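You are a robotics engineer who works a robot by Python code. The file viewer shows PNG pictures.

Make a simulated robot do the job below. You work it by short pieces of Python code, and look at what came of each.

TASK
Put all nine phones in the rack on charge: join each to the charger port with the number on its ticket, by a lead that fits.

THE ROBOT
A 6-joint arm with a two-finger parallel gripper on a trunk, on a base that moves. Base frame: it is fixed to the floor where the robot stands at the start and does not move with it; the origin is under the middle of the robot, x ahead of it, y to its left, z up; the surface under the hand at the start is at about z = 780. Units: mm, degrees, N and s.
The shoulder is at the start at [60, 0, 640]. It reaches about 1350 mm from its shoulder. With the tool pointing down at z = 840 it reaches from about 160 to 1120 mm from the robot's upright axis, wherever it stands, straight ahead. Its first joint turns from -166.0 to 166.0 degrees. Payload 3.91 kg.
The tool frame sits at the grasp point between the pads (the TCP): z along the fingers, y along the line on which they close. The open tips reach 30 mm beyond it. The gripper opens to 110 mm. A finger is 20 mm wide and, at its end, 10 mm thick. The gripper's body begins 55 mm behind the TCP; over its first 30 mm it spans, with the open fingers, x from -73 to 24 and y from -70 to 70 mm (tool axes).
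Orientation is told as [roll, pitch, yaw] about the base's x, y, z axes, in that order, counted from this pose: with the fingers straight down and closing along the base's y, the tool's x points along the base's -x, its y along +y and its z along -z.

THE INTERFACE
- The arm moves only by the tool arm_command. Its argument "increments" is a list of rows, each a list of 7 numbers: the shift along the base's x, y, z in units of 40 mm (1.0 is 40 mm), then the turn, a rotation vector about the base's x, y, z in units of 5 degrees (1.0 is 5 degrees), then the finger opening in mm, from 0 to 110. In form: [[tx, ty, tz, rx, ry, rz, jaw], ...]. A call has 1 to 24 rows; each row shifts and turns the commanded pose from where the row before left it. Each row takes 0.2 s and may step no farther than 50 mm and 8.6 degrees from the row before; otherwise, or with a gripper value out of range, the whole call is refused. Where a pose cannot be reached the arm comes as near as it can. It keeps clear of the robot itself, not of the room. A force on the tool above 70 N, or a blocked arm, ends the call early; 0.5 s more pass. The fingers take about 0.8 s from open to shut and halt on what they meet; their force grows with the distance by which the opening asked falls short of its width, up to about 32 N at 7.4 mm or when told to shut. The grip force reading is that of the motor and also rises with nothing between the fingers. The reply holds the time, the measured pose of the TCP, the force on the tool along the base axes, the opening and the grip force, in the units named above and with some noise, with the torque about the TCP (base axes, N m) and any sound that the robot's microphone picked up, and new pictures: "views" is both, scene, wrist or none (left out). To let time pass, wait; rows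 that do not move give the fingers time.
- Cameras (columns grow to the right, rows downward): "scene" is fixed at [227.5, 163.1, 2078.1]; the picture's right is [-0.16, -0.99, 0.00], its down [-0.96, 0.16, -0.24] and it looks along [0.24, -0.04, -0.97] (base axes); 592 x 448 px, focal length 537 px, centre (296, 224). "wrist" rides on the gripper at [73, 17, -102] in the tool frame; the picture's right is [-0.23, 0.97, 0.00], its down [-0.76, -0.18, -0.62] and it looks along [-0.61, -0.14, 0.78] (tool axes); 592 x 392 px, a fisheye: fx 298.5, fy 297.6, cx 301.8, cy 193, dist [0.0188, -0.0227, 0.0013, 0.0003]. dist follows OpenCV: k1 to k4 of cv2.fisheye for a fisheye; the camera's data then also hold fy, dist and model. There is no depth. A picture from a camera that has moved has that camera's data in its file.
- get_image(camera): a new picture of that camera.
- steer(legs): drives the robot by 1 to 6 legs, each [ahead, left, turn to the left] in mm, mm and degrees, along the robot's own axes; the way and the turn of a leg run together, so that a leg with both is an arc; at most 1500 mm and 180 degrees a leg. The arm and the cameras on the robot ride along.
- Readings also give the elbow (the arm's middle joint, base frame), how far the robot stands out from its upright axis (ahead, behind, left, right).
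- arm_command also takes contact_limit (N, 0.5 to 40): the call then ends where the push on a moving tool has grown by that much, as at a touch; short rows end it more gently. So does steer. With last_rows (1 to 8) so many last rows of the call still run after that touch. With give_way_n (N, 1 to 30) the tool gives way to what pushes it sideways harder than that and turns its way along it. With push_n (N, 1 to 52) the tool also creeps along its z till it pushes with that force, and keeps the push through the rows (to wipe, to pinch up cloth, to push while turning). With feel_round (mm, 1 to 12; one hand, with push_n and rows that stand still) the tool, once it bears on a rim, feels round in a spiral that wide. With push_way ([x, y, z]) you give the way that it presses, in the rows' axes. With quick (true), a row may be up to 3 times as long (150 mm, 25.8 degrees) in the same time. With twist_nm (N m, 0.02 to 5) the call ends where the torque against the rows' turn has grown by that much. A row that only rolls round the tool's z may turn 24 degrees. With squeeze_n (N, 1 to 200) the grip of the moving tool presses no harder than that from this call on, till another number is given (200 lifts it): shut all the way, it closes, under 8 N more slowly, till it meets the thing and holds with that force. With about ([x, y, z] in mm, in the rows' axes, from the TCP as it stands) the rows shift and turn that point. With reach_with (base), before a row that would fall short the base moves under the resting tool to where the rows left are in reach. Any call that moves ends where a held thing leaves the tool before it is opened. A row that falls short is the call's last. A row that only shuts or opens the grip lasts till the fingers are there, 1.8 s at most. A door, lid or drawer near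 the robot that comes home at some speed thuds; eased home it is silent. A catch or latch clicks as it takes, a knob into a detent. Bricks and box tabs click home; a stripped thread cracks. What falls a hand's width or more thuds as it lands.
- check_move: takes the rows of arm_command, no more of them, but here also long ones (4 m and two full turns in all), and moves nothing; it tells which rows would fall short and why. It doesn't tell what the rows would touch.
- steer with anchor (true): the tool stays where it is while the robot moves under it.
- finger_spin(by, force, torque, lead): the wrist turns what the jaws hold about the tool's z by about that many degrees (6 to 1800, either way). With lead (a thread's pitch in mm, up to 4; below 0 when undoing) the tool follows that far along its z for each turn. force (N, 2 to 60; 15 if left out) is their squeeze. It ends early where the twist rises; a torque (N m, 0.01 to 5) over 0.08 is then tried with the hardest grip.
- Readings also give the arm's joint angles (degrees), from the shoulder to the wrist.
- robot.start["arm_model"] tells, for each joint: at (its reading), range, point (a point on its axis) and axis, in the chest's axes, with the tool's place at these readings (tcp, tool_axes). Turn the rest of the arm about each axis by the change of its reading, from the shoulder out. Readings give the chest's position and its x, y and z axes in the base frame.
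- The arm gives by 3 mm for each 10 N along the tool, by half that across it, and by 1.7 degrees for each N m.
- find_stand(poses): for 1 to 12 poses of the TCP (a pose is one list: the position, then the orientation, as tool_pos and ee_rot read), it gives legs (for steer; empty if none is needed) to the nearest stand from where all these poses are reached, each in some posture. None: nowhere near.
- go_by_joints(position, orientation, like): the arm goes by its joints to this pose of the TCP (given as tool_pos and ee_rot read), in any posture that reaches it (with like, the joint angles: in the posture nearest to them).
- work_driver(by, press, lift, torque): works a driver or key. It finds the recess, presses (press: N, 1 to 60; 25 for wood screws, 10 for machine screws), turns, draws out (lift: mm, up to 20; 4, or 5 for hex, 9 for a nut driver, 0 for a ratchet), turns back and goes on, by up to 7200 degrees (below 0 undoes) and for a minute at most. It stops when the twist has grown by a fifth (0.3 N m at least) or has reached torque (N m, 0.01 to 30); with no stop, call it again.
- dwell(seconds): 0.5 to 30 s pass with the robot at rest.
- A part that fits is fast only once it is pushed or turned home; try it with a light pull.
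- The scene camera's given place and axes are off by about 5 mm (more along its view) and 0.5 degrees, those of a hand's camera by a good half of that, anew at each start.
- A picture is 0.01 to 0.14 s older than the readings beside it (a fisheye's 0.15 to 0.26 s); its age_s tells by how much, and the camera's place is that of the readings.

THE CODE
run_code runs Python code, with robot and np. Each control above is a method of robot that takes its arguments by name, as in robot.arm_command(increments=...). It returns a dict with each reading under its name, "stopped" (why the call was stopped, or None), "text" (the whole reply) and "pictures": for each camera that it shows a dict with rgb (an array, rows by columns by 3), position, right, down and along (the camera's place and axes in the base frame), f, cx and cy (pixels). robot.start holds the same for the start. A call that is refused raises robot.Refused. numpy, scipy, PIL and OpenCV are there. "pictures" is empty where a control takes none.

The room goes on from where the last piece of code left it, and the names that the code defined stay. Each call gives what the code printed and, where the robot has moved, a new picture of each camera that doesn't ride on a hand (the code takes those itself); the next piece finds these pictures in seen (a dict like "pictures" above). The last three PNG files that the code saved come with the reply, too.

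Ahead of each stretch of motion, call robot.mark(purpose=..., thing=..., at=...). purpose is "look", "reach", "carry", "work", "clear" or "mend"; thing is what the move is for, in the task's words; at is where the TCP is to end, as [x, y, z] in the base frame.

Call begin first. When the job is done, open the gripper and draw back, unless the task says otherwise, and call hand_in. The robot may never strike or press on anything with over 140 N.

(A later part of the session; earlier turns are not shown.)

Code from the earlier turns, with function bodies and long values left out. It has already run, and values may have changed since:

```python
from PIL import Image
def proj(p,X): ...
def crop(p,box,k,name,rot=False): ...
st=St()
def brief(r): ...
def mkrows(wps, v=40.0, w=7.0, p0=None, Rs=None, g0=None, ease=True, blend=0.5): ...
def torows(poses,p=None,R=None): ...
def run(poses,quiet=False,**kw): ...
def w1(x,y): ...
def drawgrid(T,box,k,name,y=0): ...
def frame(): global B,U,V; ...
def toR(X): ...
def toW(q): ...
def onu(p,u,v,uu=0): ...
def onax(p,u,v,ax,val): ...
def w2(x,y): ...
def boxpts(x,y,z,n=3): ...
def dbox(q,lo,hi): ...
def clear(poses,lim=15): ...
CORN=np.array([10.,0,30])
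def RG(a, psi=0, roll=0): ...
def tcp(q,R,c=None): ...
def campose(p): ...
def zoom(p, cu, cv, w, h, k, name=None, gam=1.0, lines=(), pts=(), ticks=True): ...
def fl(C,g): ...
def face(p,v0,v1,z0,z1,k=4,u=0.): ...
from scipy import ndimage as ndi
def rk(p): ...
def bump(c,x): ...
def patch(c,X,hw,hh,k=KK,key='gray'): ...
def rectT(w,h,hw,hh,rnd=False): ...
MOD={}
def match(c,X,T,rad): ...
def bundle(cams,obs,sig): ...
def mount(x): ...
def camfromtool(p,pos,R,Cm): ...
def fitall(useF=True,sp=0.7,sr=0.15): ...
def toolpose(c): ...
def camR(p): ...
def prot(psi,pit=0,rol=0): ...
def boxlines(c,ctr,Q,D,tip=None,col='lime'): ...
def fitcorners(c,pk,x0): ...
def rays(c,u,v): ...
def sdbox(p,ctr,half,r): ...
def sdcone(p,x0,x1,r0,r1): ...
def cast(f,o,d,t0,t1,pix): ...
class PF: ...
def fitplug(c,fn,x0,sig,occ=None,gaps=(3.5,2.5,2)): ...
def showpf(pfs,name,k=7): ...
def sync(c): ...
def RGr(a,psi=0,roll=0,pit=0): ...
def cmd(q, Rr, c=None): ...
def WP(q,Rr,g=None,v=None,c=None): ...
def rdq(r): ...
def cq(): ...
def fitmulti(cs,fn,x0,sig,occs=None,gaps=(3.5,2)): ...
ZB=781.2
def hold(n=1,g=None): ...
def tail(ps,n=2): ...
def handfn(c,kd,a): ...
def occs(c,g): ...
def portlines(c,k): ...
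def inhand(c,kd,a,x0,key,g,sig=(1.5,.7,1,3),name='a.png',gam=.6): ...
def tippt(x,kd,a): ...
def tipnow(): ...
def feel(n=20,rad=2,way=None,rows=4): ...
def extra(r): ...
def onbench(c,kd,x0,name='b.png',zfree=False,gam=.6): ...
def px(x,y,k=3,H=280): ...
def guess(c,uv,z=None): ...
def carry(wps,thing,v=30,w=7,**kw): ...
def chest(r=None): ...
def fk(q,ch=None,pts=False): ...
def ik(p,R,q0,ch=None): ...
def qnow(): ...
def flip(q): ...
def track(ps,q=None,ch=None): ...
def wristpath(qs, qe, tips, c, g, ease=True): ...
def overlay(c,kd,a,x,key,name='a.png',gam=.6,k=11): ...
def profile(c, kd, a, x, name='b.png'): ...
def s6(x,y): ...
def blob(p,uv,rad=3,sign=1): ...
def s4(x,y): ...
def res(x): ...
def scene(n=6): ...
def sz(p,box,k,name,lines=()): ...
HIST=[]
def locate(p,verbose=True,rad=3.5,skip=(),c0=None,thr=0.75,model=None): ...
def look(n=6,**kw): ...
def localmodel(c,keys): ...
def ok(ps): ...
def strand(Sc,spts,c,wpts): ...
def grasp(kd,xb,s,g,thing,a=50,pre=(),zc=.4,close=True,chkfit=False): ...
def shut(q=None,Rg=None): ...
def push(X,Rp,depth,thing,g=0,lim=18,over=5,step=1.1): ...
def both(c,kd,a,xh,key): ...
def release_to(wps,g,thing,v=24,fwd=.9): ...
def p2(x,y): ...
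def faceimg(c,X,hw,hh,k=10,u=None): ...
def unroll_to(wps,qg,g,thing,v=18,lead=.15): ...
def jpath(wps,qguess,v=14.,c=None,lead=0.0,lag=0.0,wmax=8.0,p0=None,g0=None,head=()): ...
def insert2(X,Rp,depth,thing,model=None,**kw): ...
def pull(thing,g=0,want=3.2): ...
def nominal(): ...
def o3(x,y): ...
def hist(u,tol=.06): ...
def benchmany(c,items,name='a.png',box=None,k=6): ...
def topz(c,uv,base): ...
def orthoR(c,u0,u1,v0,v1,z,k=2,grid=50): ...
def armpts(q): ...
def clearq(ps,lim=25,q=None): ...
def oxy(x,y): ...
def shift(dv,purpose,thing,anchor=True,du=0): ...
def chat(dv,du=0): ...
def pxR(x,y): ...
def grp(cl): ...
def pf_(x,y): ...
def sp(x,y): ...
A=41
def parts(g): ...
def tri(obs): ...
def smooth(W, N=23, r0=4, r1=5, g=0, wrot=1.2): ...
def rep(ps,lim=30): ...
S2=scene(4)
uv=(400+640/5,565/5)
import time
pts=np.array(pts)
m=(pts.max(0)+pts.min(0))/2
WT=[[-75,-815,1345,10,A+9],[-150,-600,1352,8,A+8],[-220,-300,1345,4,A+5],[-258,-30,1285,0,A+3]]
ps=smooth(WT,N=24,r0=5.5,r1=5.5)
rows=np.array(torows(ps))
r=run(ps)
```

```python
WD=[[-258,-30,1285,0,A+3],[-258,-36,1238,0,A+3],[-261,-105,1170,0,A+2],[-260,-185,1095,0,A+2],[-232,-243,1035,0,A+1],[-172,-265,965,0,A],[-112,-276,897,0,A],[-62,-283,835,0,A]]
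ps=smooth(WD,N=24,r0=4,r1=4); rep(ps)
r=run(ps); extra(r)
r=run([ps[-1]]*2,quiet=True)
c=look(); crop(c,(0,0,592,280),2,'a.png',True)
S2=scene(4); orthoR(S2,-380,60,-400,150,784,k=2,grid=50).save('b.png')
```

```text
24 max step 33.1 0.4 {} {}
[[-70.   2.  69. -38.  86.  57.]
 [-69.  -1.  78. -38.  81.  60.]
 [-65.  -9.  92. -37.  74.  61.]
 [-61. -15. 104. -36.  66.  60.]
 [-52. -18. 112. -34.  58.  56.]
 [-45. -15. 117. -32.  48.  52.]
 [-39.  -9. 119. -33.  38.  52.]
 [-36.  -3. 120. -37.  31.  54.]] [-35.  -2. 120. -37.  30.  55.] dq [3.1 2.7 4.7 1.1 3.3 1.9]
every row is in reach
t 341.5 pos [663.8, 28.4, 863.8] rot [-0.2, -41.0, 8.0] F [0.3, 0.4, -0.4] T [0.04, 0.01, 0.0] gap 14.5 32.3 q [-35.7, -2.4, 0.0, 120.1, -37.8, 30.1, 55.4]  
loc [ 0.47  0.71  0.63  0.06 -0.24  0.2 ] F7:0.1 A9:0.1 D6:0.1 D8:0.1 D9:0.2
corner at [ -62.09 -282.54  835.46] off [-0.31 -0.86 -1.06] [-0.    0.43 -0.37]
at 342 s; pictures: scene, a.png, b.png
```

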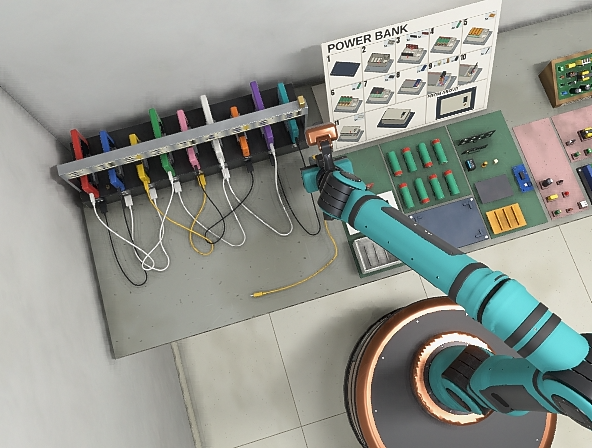

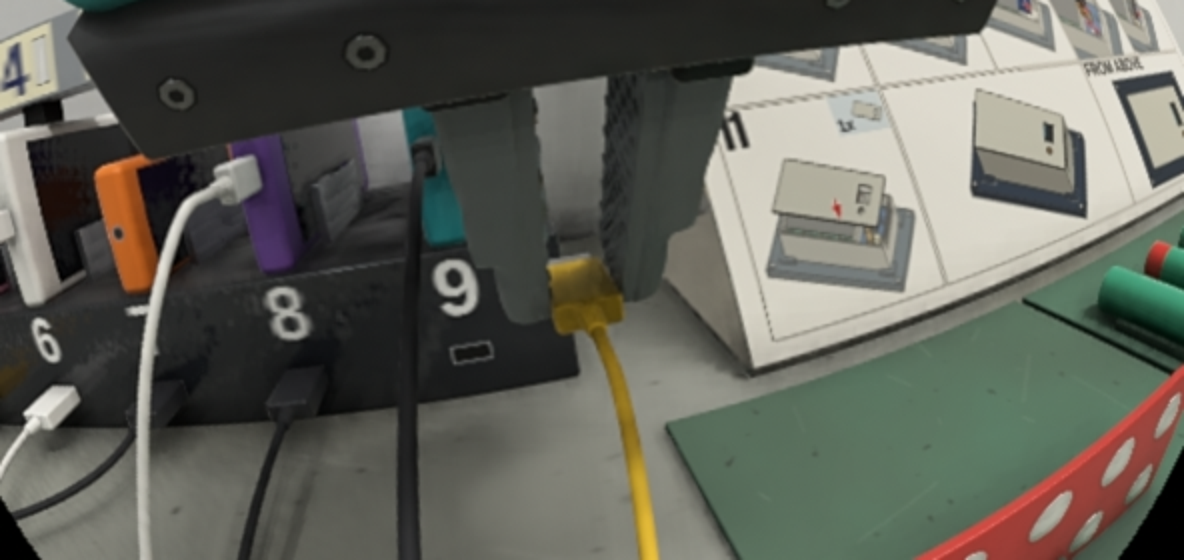

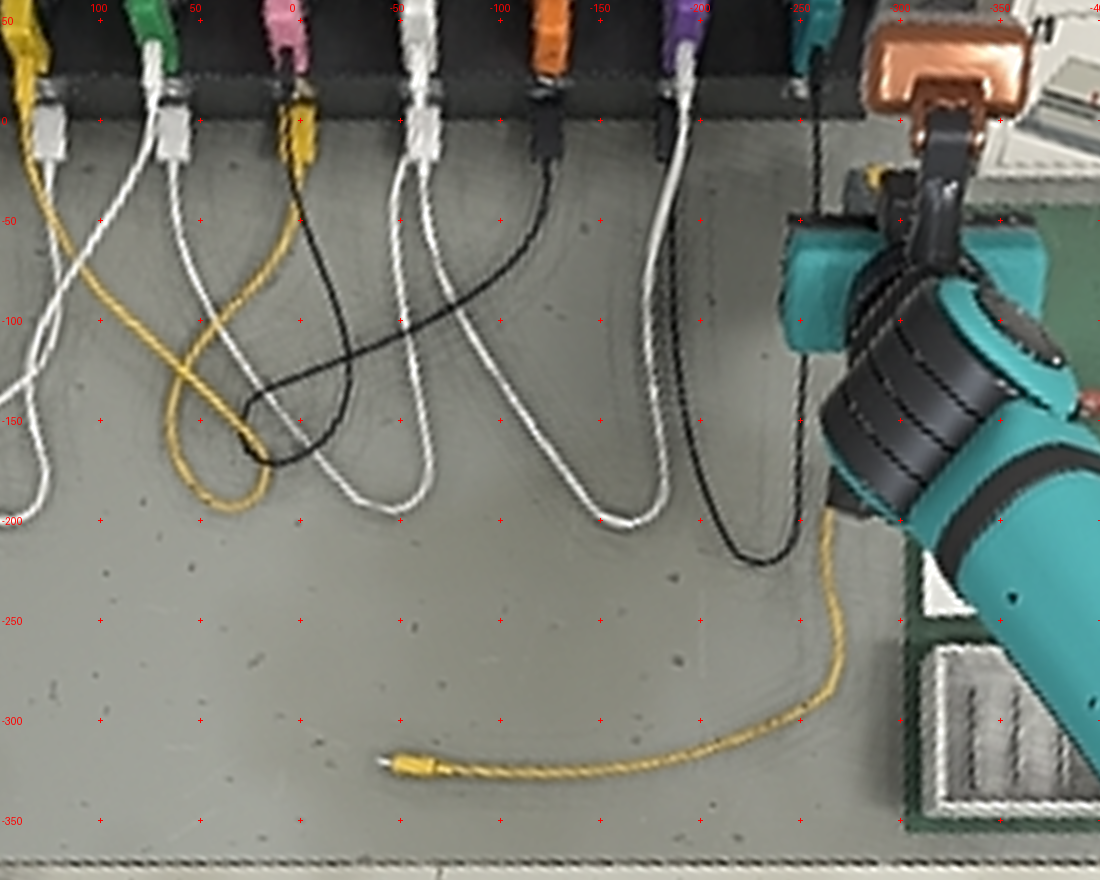

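```python
xh=[4.6,0,3.05,0]; TIP=tippt(xh,'A',A); X=MOD['A9'][0].copy(); Rp=RGr(A,0)
r=carry([WP([-53,-277,808],Rp,0,16),WP([-45,-254,799],Rp,0,12),WP(X+[-14,0,0],Rp,0,7,TIP)],'USB plug of the yellow lead to port 9')
c=look(); crop(c,(0,0,592,280),2,'c.png',True); both(c,'A',A,xh,'A9')
```

```text
{}
t 343.8 pos [682.6, 66.9, 825.5] rot [0.1, -40.5, 7.4] F [0.1, -0.1, 0.8] T [0.01, 0.02, -0.01] gap 14.5 32.0 q [-37.7, 2.7, 0.0, 118.7, -42.7, 28.9, 62.9]  
  > mean force: [0.45, 0.02, -0.2]
loc [-0.09  0.19  0.61  0.19 -0.16  0.08] D6:0.0
corner at [ -39.94 -248.18  797.45] off [ 0.44 -0.19 -1.28] [-0.3   0.12 -0.06]
in hand [4.6  0.   3.05 0.  ] tip-port [-14.73  -0.83   0.08] axis [ 1.    -0.005 -0.005] wide [0.005 1.    0.005]
at 344 s; pictures: scene, c.png, a.png
```

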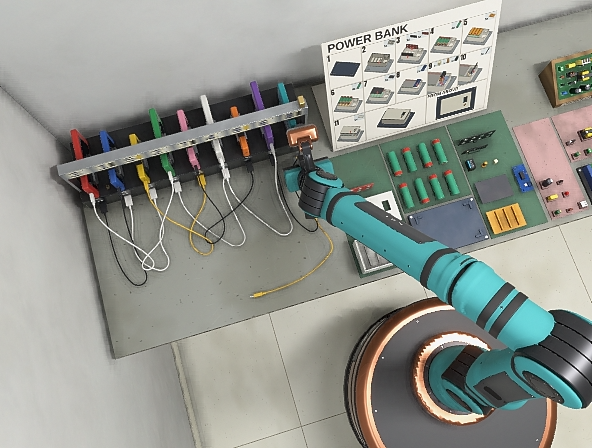

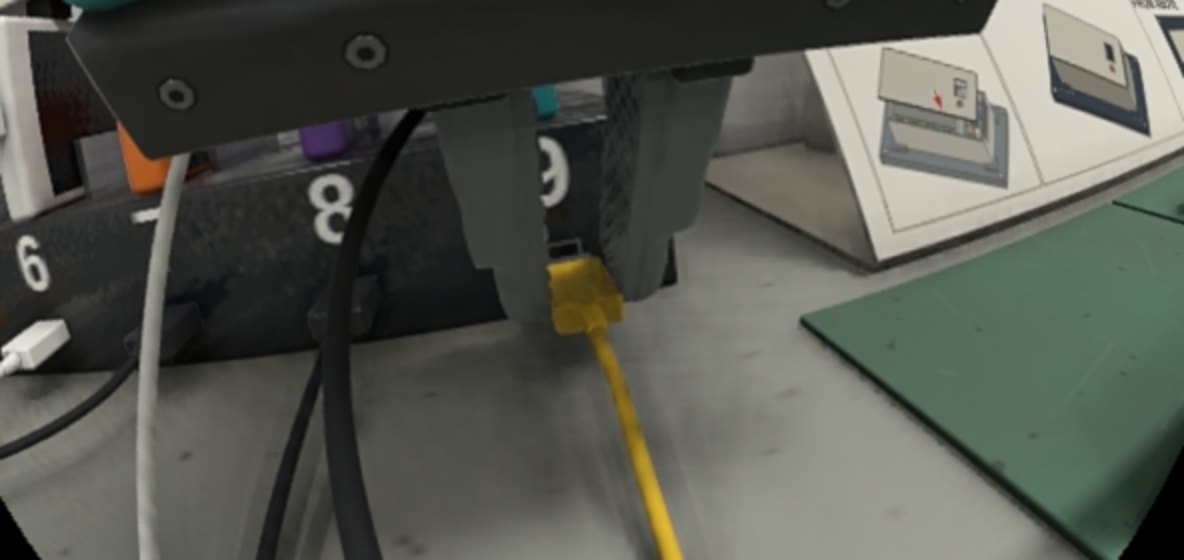

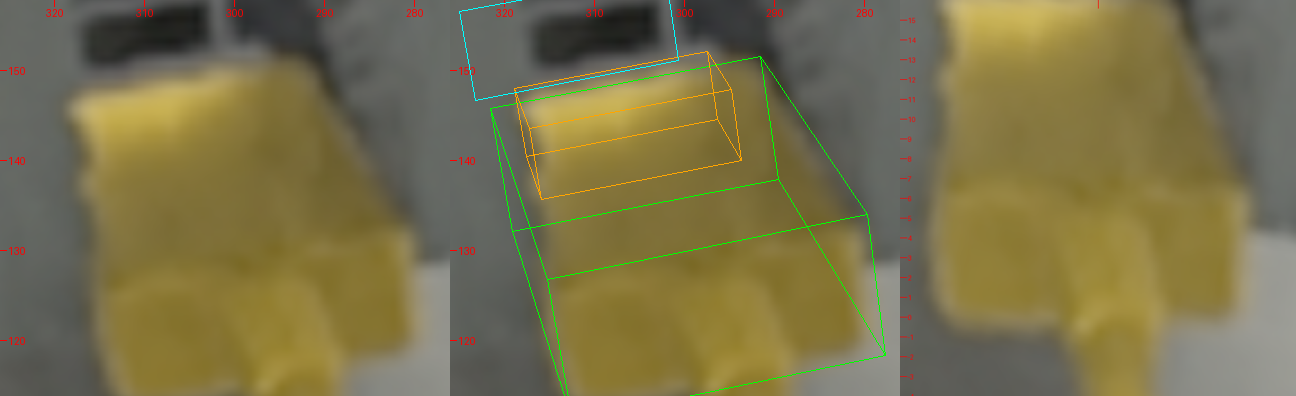

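```python
xh=[4.6,0,3.05,0.8]; TIP=tippt(xh,'A',A); Rp=RGr(A-.5,0)
robot.mark(purpose='work',thing='USB plug of the yellow lead into port 9',at=cmd(X+[7,0,0],Rp,TIP)[0].tolist())
r=run(tail(mkrows([WP(X+[-5.5,0,0],Rp,0,5,TIP)],w=1.5)),quiet=True)
c=look(10); print('tip-port',(tipnow()-X).round(2))
def ov2(c,kd,a,x,key,name='a.png',k=14,gam=.6):
    fn,Lv,q=handfn(c,kd,a); ctr,Q,D=fn(x); tip=ctr+Q@[D['L']/2+D['tl'],0,0]; uv=proj(c,tip); L=boxlines(c,ctr,Q,[D['L'],D['W'],D['H']],[D['tl'],D['tw'],D['th']])+portlines(c,key)
    a1=zoom(c,uv[0],uv[1],42,34,k,None,gam); a2=zoom(c,uv[0],uv[1],42,34,k,None,gam,L); im=Image.new('RGB',(84*k,34*k)); im.paste(a1,(0,0)); im.paste(a2,(42*k,0)); im.save(name)
ov2(HIST[-2],'A',A,xh,'A9','a.png'); ov2(c,'A',A,xh,'A9','b.png')
```

```text
loc [0. 0. 0. 0. 0. 0.] 
corner at [ -31.11 -247.04  796.45] off [ 0.82 -0.66 -0.57] [ 0.23 -0.01  0.31]
tip-port [-5.88  0.34 -0.77]
at 345 s; pictures: scene, a.png, b.png
```

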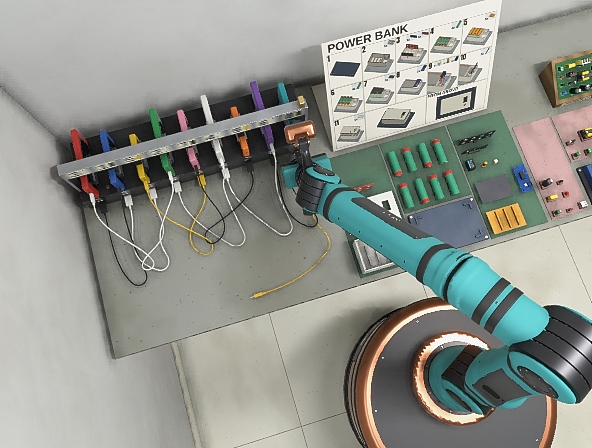

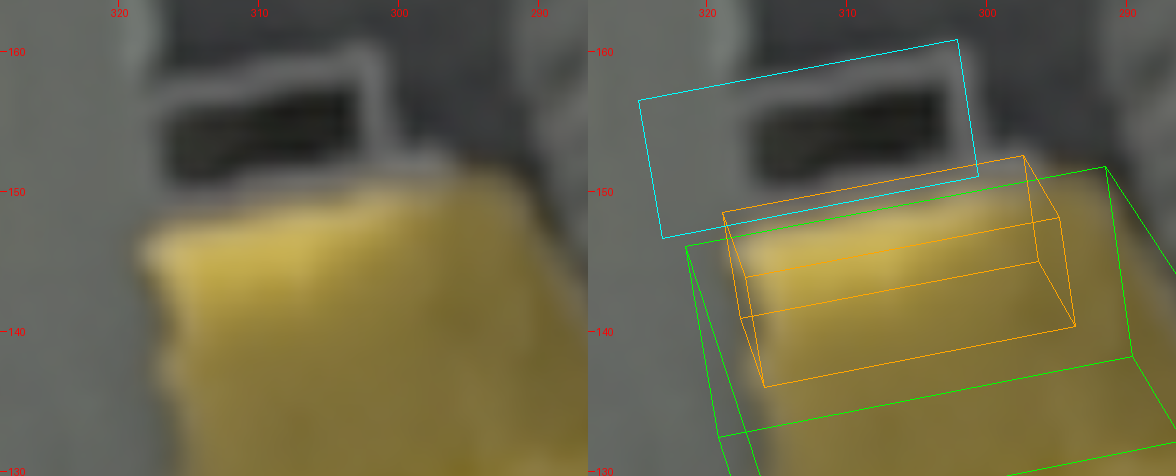

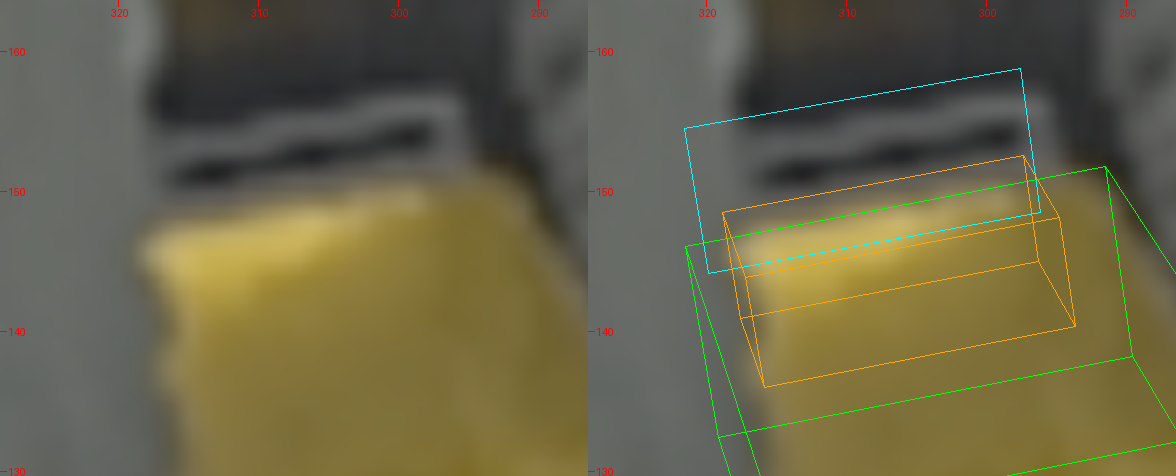

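```python
X2=X-[0,.11,1.62]
r=run(tail(mkrows([WP(X2+[-2.2,0,0],Rp,0,3,TIP)],w=1.5)),quiet=True); brief(r)
sv=(st.dp.copy(),st.dR.copy())
c=look(10); print('tip-port',(tipnow()-X).round(2)); ov2(c,'A',A,xh,'A9','b.png')
print(grp(clear([(*cmd(X2+[7,0,0],Rp,TIP),15)],20)))
```

```text
t 346.0 pos [694.1, 68.5, 825.6] rot [-0.2, -40.3, 8.0] F [-1.0, 0.6, 0.2] T [-0.04, 0.0, 0.02] gap 14.5 32.2 q [-37.0, 3.8, 0.0, 117.6, -41.7, 28.3, 60.9]  
loc [0. 0. 0. 0. 0. 0.] 
corner at [ -28.46 -247.47  795.43] off [ 1.86 -0.8  -0.46] [ 0.35 -0.1   0.08]
tip-port [-3.23  0.14 -1.77]
{'fing/bench': 13.8, 'fing/rackR': 1.2, 'fing/teal': 1.2, 'fing/tealplug': 19.0, 'body/tealplug': 14.4, 'copper/rack': 17.2, 'copper/bar': 5.6, 'copper/teal': 7.8}
at 346 s; pictures: scene, b.png
```

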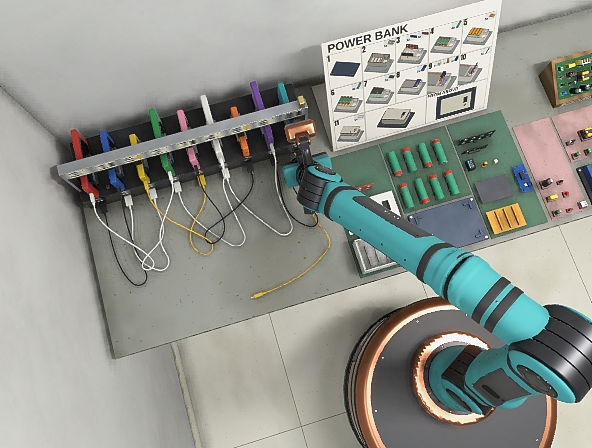

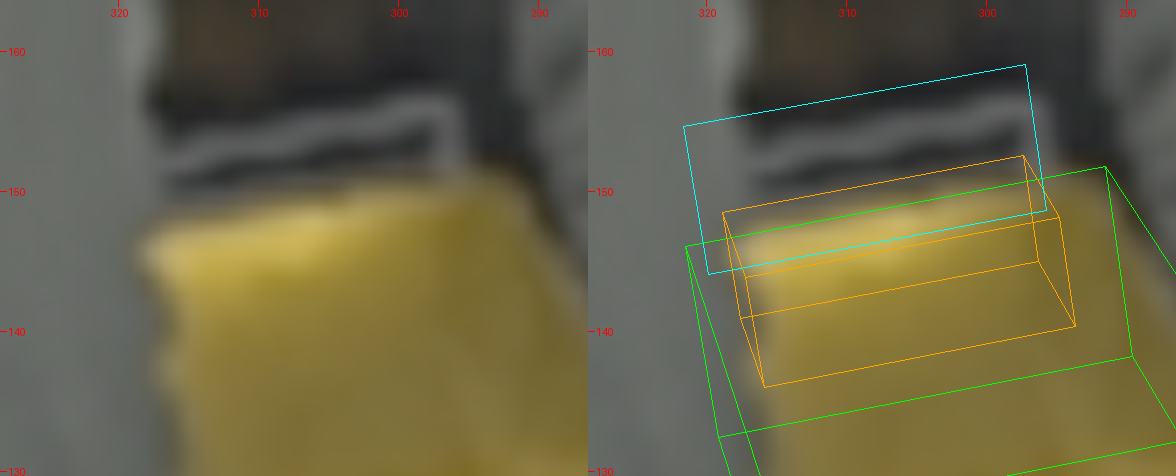

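```python
X2=X-[0,.0,1.7]
r=push(X2,Rp,7.0,'USB plug of the yellow lead into port 9',over=4.2)
c=look(6); print('tip-port',(tipnow()-X2).round(2)); ov2(c,'A',A,xh,'A9','b.png'); crop(c,(0,0,592,280),2,'a.png',True)
```

```text
14 {'fing/rackR': np.float64(1.2), 'fing/teal': np.float64(1.2), 'copper/bar': np.float64(5.6), 'copper/teal': np.float64(7.7)}
t 349.0 pos [703.1, 69.3, 825.9] rot [0.5, -39.6, 7.6] F [-17.8, 0.0, -0.2] T [0.01, 0.43, 0.02] gap 14.5 31.7 q [-36.2, 4.6, 0.0, 116.5, -39.1, 28.1, 58.3]  
  > heard: snap
loc [-0.68 -0.45  0.86 -0.01 -0.29  0.08] F7:0.1 D8:0.1
corner at [ -17.76 -247.58  796.85] off [ 5.96 -0.73 -1.85] [-0.12 -0.45 -0.24]
tip-port [7.48 0.04 1.23]
at 349 s; pictures: scene, b.png, a.png
```

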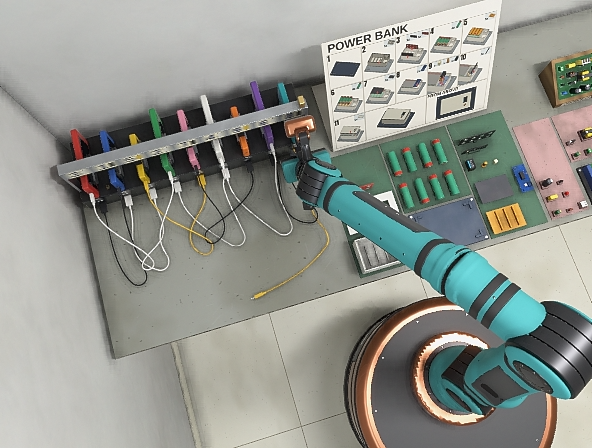

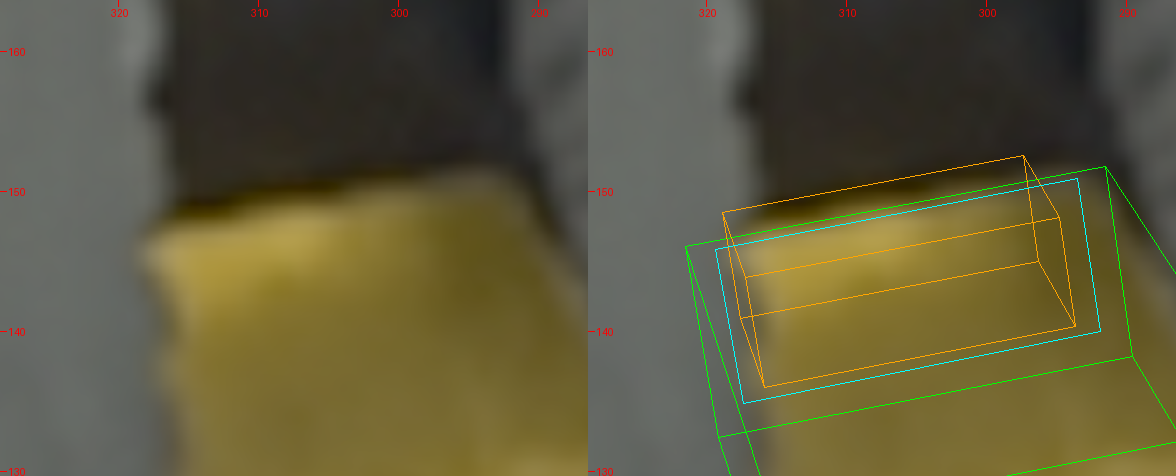

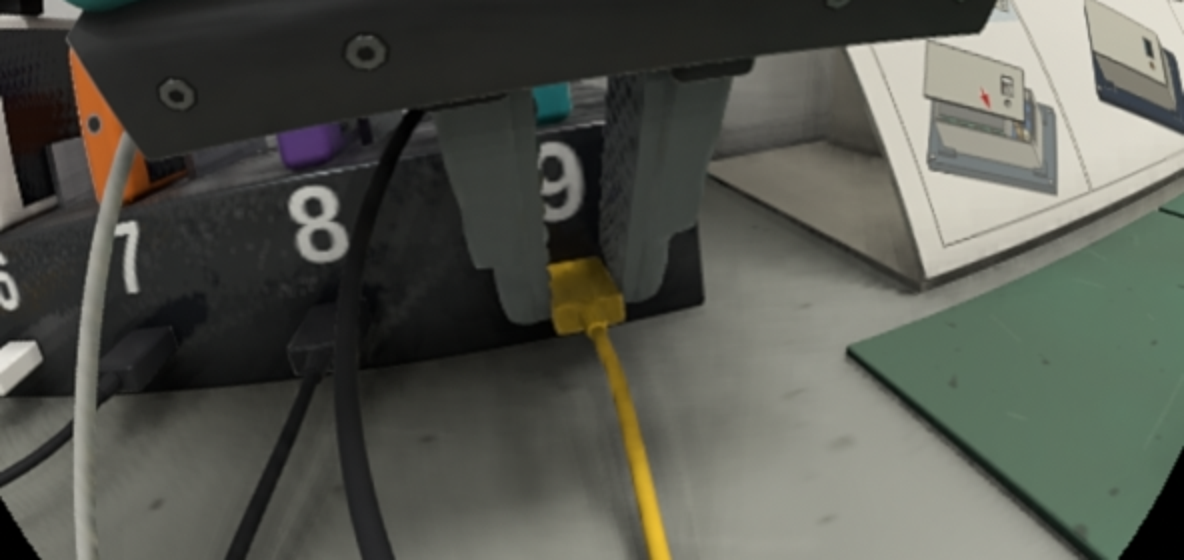

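```python
st.LM=None
print(pull('USB plug of the yellow lead in port 9'))
S2=scene(8); orthoR(S2,-380,-200,-320,20,785,k=3,grid=25).save('a.png')
```

```text
corner at [ -18.38 -247.88  796.74] off [-1.   -0.43 -1.74] [-0.14  0.22 -0.23]
pull [2.8 3.1 0.2] moved -0.62 of 7.6 []
True
at 350 s; pictures: scene, a.png
```

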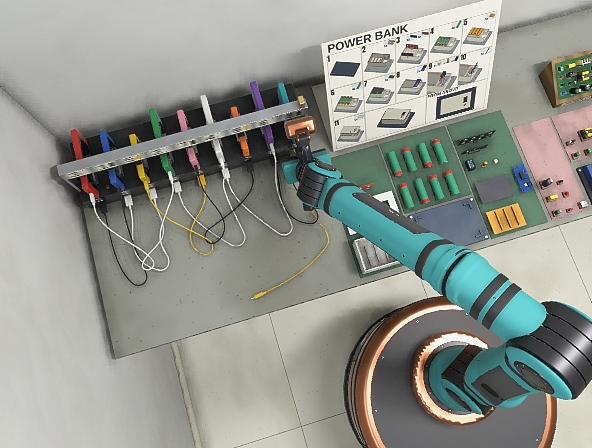

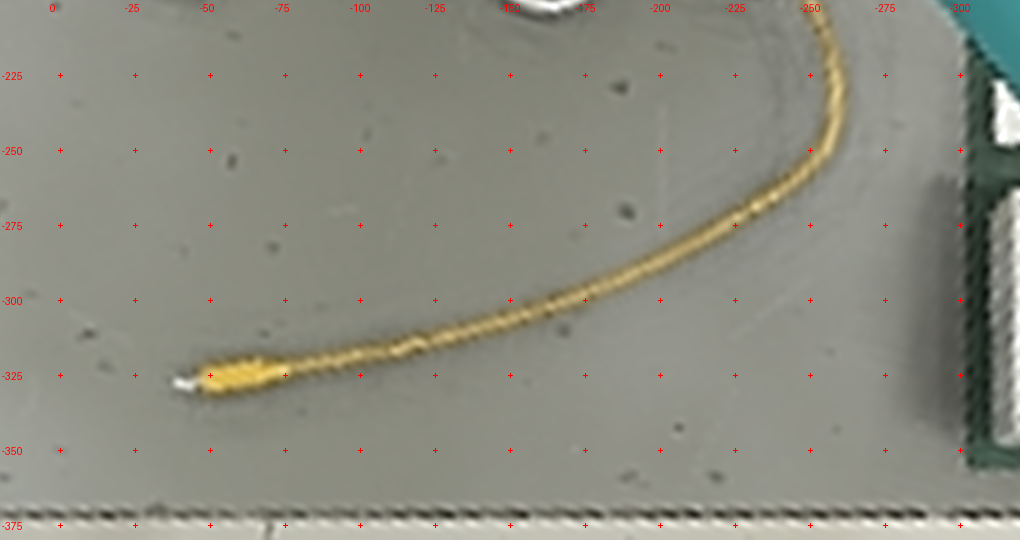

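```python
MOD.pop('A9',None); A=50; s=16.5
q0=st.tp+st.tR@CORN; Rr0=st.tR.copy()
pr=st.p+U*.9; hd=[(pr,st.R,24)]*2
st.dp=B@np.array([-.2,-.4,-1.0]); st.dR=np.eye(3)
xb=np.array([-325.5,-57.5,97.]); d=prot(xb[2])[:,0]; qg=np.array([xb[0],xb[1],ZB+.4])+d*(11-s)
W=[WP(q0+[-16,-1,15],Rr0,24,10),WP(q0+[-48,-16,50],Rr0,24,22),WP([-125,-255,900],RGr(43,8),20,30),WP([-230,-170,900],RGr(45,45),15,26),WP([-305,-90,865],RGr(48,82),15,22),WP(qg+[0,0,35]-d*2,RGr(A,97),15,16)]
ps=mkrows(W,p0=pr,g0=24,w=7.5,blend=1.0); rep(hd+ps)
```

```text
24 max step 28.7 7.4 {'fing/bench': 13.7, 'fing/rack': 24.6, 'fing/rackR': 3.3, 'fing/teal': 3.3, 'fing/tealplug': 17.6, 'body/tealplug': 16.4, 'copper/rack': 17.1, 'copper/bar': 7.7, 'copper/teal': 8.8} {}
[[-36.   5. 117. -41.  28.  61.]
 [-37.   3. 117. -41.  28.  60.]
 [-37.  -2. 119. -37.  31.  55.]
 [-40. -10. 121. -30.  31.  42.]
 [-43. -14. 125.  -5.  25.   8.]
 [-44. -15. 127.  28.  26. -38.]
 [-45. -12. 128.  51.  36. -73.]
 [-46.  -8. 128.  61.  44. -93.]] [ -46.   -5.  128.   64.   47. -101.] dq [ 1.   2.7  1.3 11.5  3.6 15.3]
every row is in reach
at 350 s; pictures: scene
```

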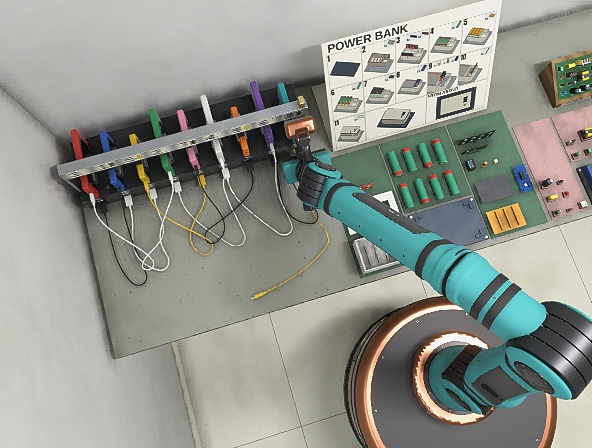

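```python
robot.mark(purpose='clear',thing='USB plug of the yellow lead in port 9, then on to its round plug',at=ps[-1][0].tolist())
r=run(hd+ps); extra(r); r=run([ps[-1]]*1,quiet=True)
c=look(); crop(c,(0,0,592,280),2,'a.png',True)
xs=benchmany(c,[('y',proj(c,np.array([xb[0],xb[1],ZB+7.5])),97)],'b.png')
```

```text
t 356.6 pos [391.4, 195.7, 843.3] rot [-0.3, -50.1, 104.8] F [-0.2, -0.3, 1.0] T [0.01, 0.01, 0.01] gap 14.5 0.0 q [-46.0, -5.7, 0.0, 128.5, 63.7, 46.7, -100.9]  
loc [-0.01  0.03  0.18  0.12 -0.1   0.01] D2:0.0 D3:0.0
corner at [-325.89  -66.6   816.91] off [ 1.1   1.26 -1.31] [-0.27  0.19  0.01]
y [-327.76  -59.01   98.66] rms 5.3
at 357 s; pictures: scene, a.png, b.png
```

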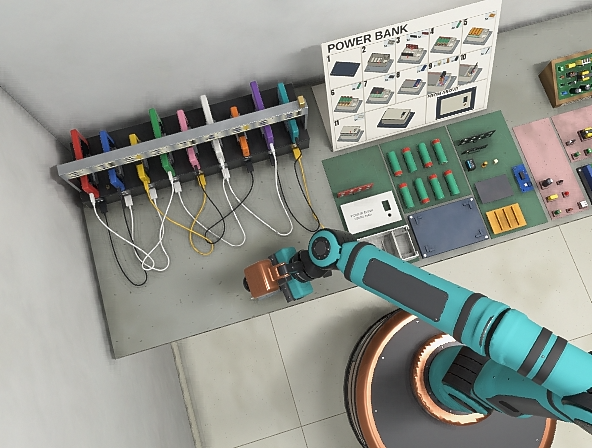

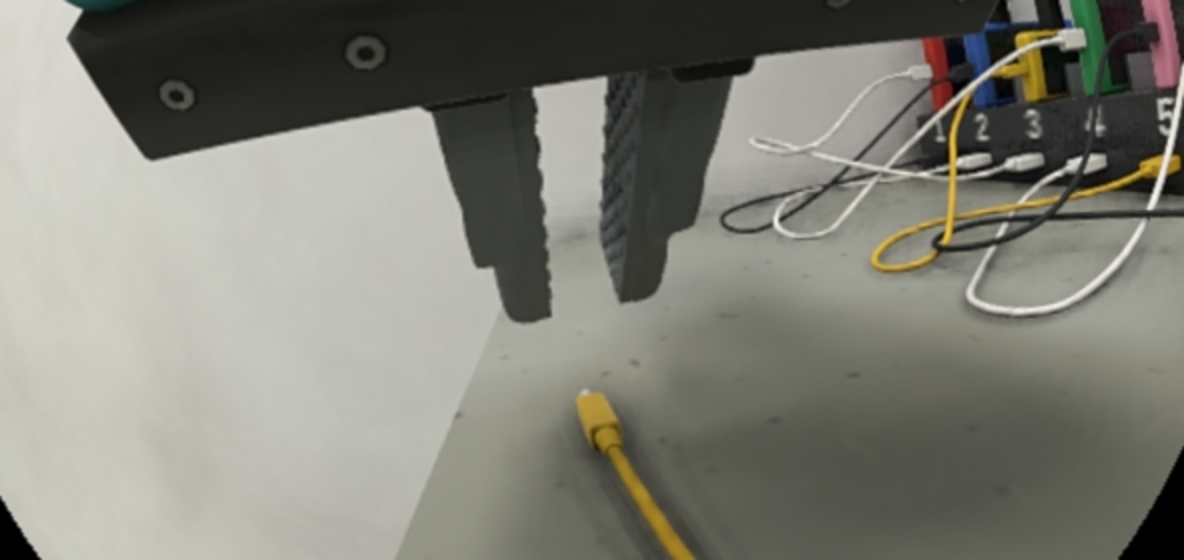

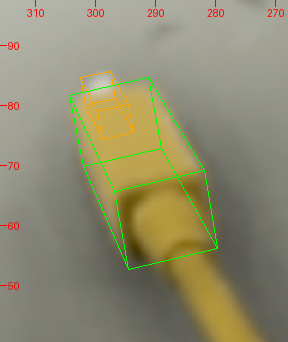

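```python
xb=xs[0]
c=grasp('y',xb,16.5,15,'round plug of the last yellow lead',a=A,close=False)
x2=benchmany(c,[('y',proj(c,np.array([xb[0],xb[1],ZB+7.5])),xb[2])],'b.png'); print(st.gq, st.tp+st.tR@CORN); brief(st.r)
crop(c,(0,0,592,280),2,'a.png',True)
```

```text
{}
loc [-0.1   0.35  0.3   0.02 -0.18  0.07] D1:0.2 D2:0.1 D3:0.1 D4:0.1
corner at [-326.25  -64.46  783.27] off [ 0.42  1.26 -0.18] [ 0.04  0.31 -0.04]
y [-327.31  -61.15   98.27] rms 10.0
[-326.93218656  -64.45035179  781.6       ] [-326.24659844  -64.45697931  783.26720447]
t 358.2 pos [391.2, 195.9, 810.4] rot [0.2, -49.7, 106.2] F [-0.6, 0.2, 0.0] T [-0.01, -0.04, -0.02] gap 14.5 0.1 q [-45.9, -3.3, 0.0, 130.0, 65.9, 46.6, -105.9]
at 358 s; pictures: scene, b.png, a.png
```

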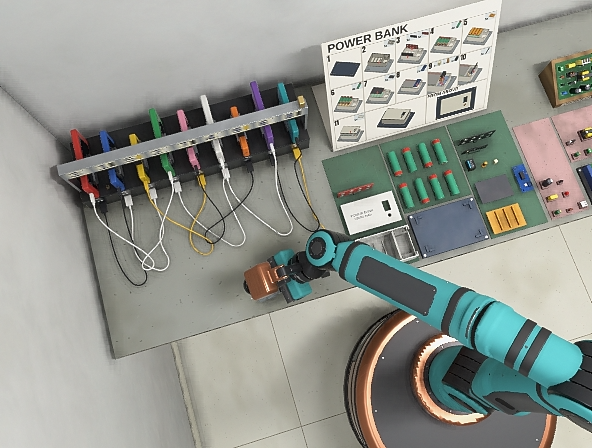

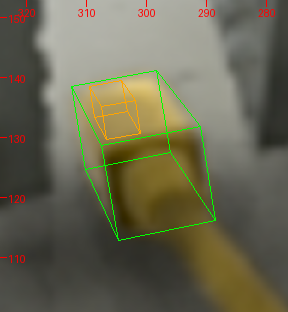

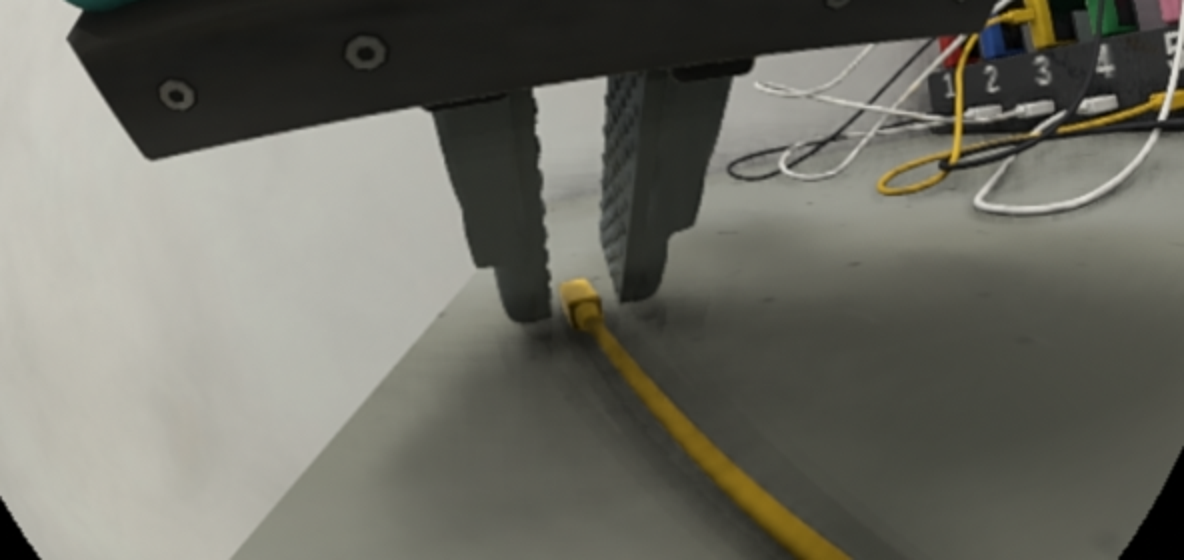

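```python
r=shut(np.array([-326.6,-64.0,781.0]),RGr(A,98.4))
c=look(); xh=[5.5,0,3.15,0]; TIP=tippt(xh,'y',A); both(c,'y',A,xh,'F7')
X=MOD['F7'][0].copy(); Rp=RGr(A,0); q0=st.tp+st.tR@CORN
W=[WP(q0+[1,0,30],RGr(A,97),0,14),WP([-290,-78,860],RGr(48,76),0,22),WP([-210,-110,893],RGr(46,36),0,26),WP([-120,-123,885],RGr(48,7),0,26),WP([-62,-123.7,864],Rp,0,20),WP(X+[-15,0,0],Rp,0,10,TIP)]
ps=mkrows(W,w=7.5,blend=1.0); rep(ps)
```

```text
t 359.1 pos [389.5, 196.1, 808.6] rot [-0.1, -50.1, 105.9] F [0.2, 0.0, 2.6] T [0.09, 0.01, -0.03] gap 6.8 31.7 q [-45.9, -3.3, 0.0, 130.3, 67.1, 46.1, -106.8]  
loc [-0.12  0.38  0.17 -0.02 -0.1   0.1 ] D1:0.2 D2:0.1 D3:0.0 D4:0.1
corner at [-325.17  -63.61  782.79] off [-1.02  0.87 -1.97] [-0.18  0.34 -0.02]
in hand [5.5  0.   3.15 0.  ] tip-port [-328.58   85.29  -77.93] axis [-0.146  0.989  0.004] wide [-0.989 -0.146 -0.001]
21 max step 21.8 7.3 {'fing/bench': 6.1, 'cam/bench': 27.8, 'fing/rack': 28.9} {}
[[ -46.   -3.  130.   67.   47. -106.]
 [ -46.   -7.  128.   61.   41.  -91.]
 [ -48.  -10.  126.   45.   27.  -59.]
 [ -51.  -10.  124.    3.   20.   -4.]
 [ -52.   -6.  120.  -37.   27.   50.]
 [ -52.    0.  115.  -53.   36.   75.]
 [ -50.    5.  112.  -58.   37.   82.]] [-49.   6. 111. -58.  37.  81.] dq [ 0.8  2.2  1.8 17.   4.8 21.6]
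every row is in reach
at 359 s; pictures: scene, a.png
```

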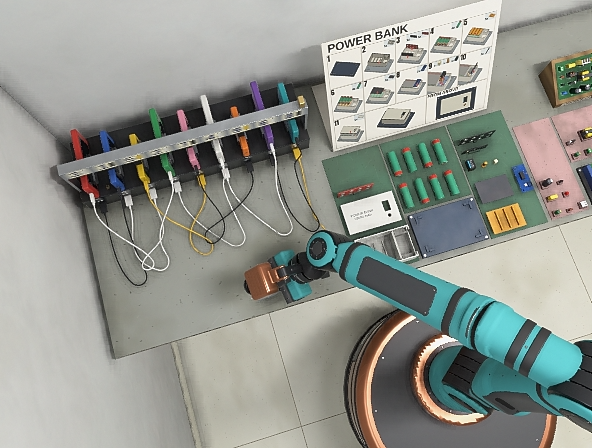

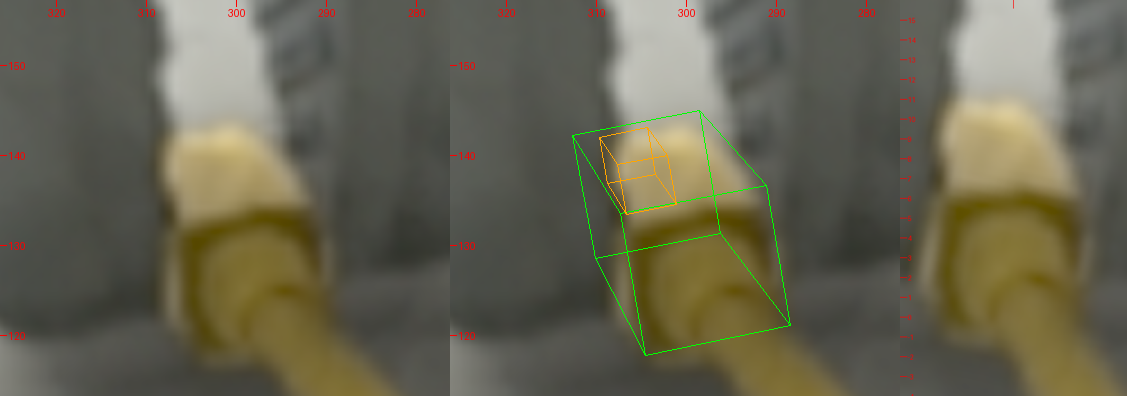

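```python
xh=[5.5,0,2.95,0]; TIP=tippt(xh,'y',A); st.dp=B@np.array([-.2,-.5,-1.0]); st.dR=np.eye(3)
W=[WP(q0+[0,0,30],RGr(A,97),0,14),WP([-290,-78,860],RGr(48,76),0,22),WP([-210,-110,893],RGr(46,36),0,26),WP([-120,-123,885],RGr(48,7),0,26),WP([-62,-123.7,864],Rp,0,20),WP(X+[-15,0,0],Rp,0,10,TIP)]
ps=mkrows(W,w=7.0,blend=1.0); print(len(ps)); ok(ps)
robot.mark(purpose='carry',thing='round plug of the yellow lead to the orange phone',at=W[-1][0].tolist())
r=run(tail(ps,max(0,min(2,24-len(ps))))); extra(r)
c=look(); crop(c,(0,0,592,280),2,'c.png',True); both(c,'y',A,xh,'F7')
```

```text
22
t 364.1 pos [661.0, 187.6, 887.0] rot [-0.1, -50.0, 7.9] F [-0.5, -0.3, -0.3] T [-0.01, 0.02, -0.01] gap 6.8 32.0 q [-49.0, 5.5, 0.0, 111.2, -58.3, 36.4, 81.7]  
  > mean force: [0.2, 0.19, -0.08]
loc [-0.26 -0.04  0.17  0.01 -0.02  0.01] D5:0.0 D6:0.0 D7:0.1 D8:0.1 D9:0.0
corner at [ -40.8  -124.41  861.02] off [-0.21  0.23 -1.  ] [-0.05  0.24 -0.19]
in hand [5.5  0.   2.95 0.  ] tip-port [-15.    -0.64   0.11] axis [1.    0.003 0.004] wide [-0.003  1.     0.001]
at 364 s; pictures: scene, c.png, a.png
```

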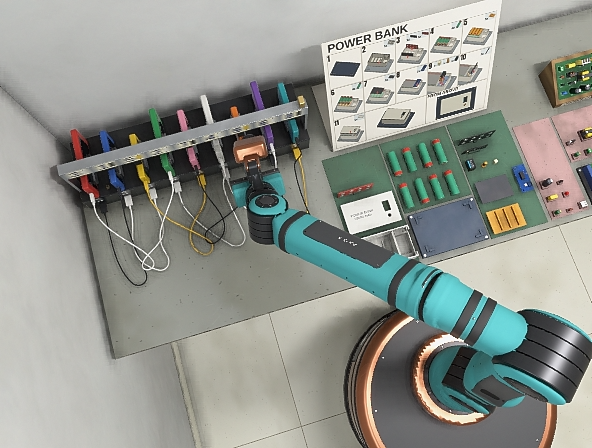

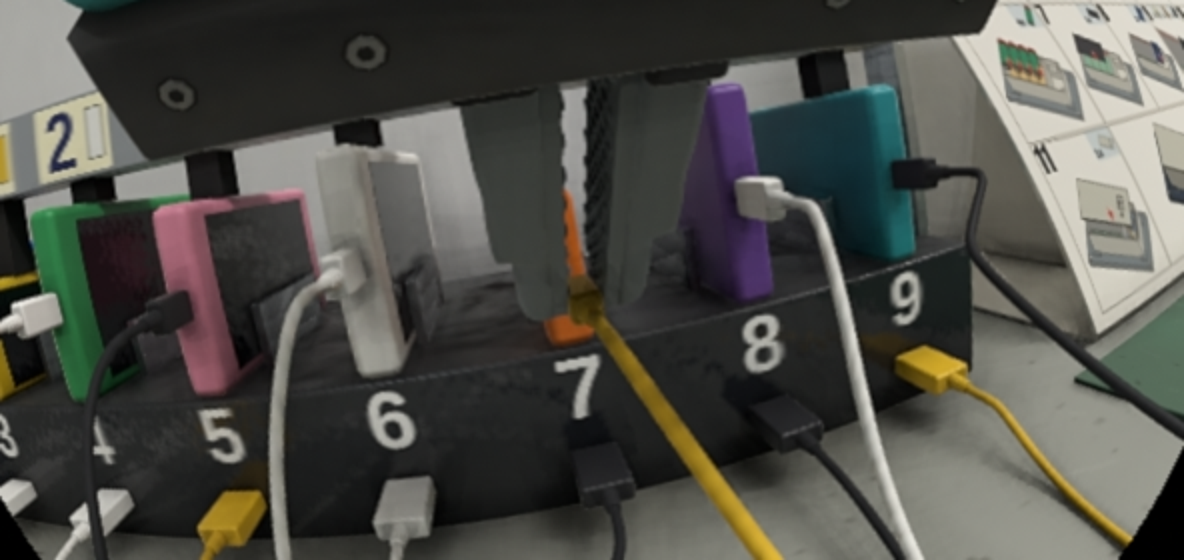

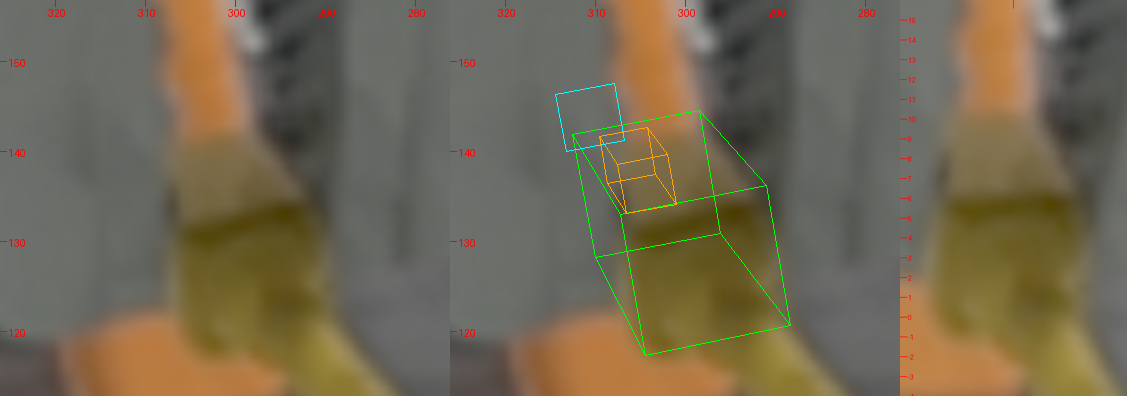

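```python
xh=[5.5,0,2.7,0]; TIP=tippt(xh,'y',A)
robot.mark(purpose='work',thing='round plug into the orange phone',at=cmd(X+[8.8,0,0],Rp,TIP)[0].tolist())
r=run(tail(mkrows([WP(X+[-4.0,0,0],Rp,0,5,TIP)],w=1.5)),quiet=True)
c=look(skip=('F7',)); print('tip-port',(tipnow()-X).round(2)); both(c,'y',A,xh,'F7')
```

```text
loc [-0.58 -0.65  0.61  0.11 -0.09  0.16] D4:0.5 D5:0.2 D6:0.1 D7:0.1 D8:0.1 D9:0.1
corner at [ -30.74 -123.67  861.86] off [ 0.73  0.22 -1.6 ] [-0.27 -0.15  0.07]
tip-port [-4.92 -0.11  0.42]
in hand [5.5 0.  2.7 0. ] tip-port [-4.92 -0.11  0.42] axis [ 1.    -0.005 -0.007] wide [0.005 1.    0.004]
at 365 s; pictures: scene, a.png
```

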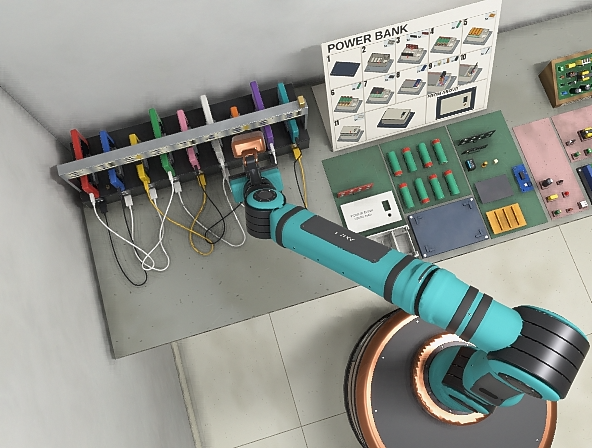

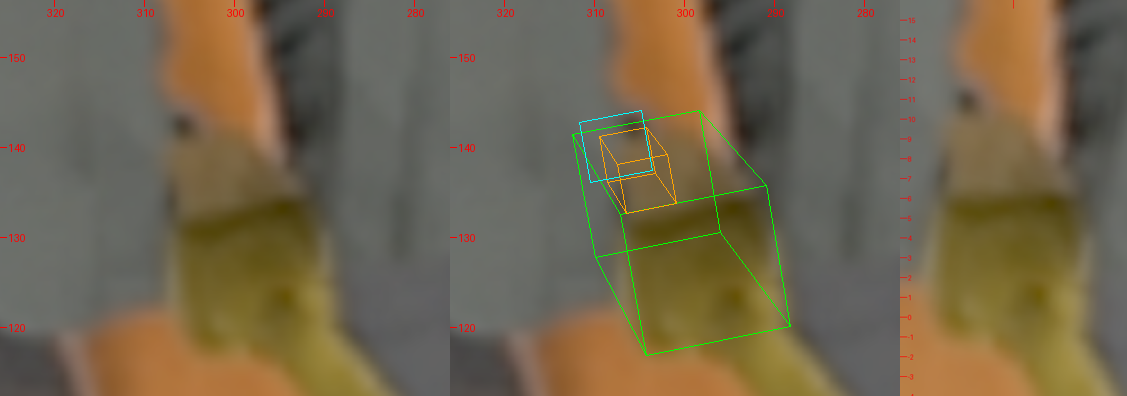

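```python
r=push(X,Rp,8.8,'round plug into the orange phone',over=4.5)
c=look(skip=('F7',)); print('tip-port',(tipnow()-X).round(2)); both(c,'y',A,xh,'F7')
```

```text
16 {'fing/rack': np.float64(3.4)}
t 368.8 pos [683.5, 192.2, 886.8] rot [-0.2, -49.4, 8.0] F [-13.6, -2.8, 3.1] T [-0.05, 0.23, -0.02] gap 6.8 31.9 q [-47.5, 7.3, 0.0, 108.8, -56.2, 35.7, 78.6]  
  > heard: snap
loc [ 1.03 -0.88  0.61  0.17 -0.33  0.17] D4:0.2 D5:0.1 D6:0.0 D7:0.2 D8:0.1 D9:0.1
corner at [ -17.21 -123.66  861.51] off [ 5.63  0.2  -1.84] [-0.31 -0.24 -0.24]
tip-port [8.6  0.15 0.2 ]
in hand [5.5 0.  2.7 0. ] tip-port [8.6  0.15 0.2 ] axis [ 1.     0.005 -0.002] wide [-0.005  1.     0.001]
at 369 s; pictures: scene, a.png
```

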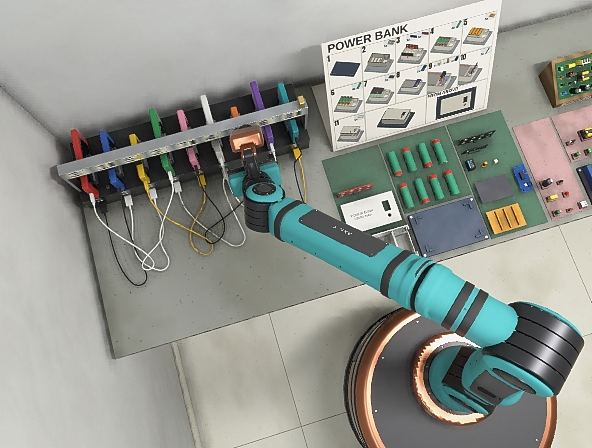

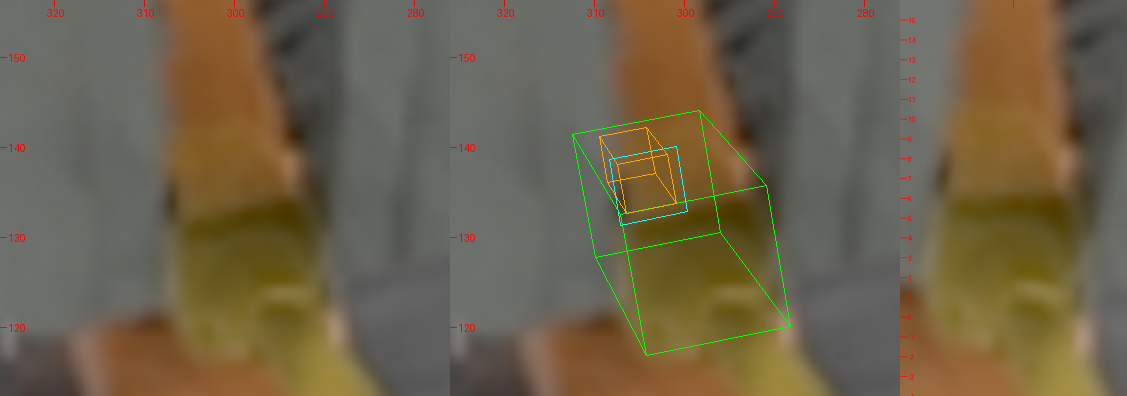

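```python
MOD.pop('F7',None)
print(pull('round plug in the orange phone')); crop(HIST[-1],(0,0,592,280),2,'c.png',True)
```

```text
corner at [ -17.13 -123.72  861.25] off [-1.32  0.25 -1.58] [-0.31  0.33 -0.26]
pull [5.  2.1 3.8] moved 0.08 of 6.9 []
True
at 371 s; pictures: scene, c.png
```

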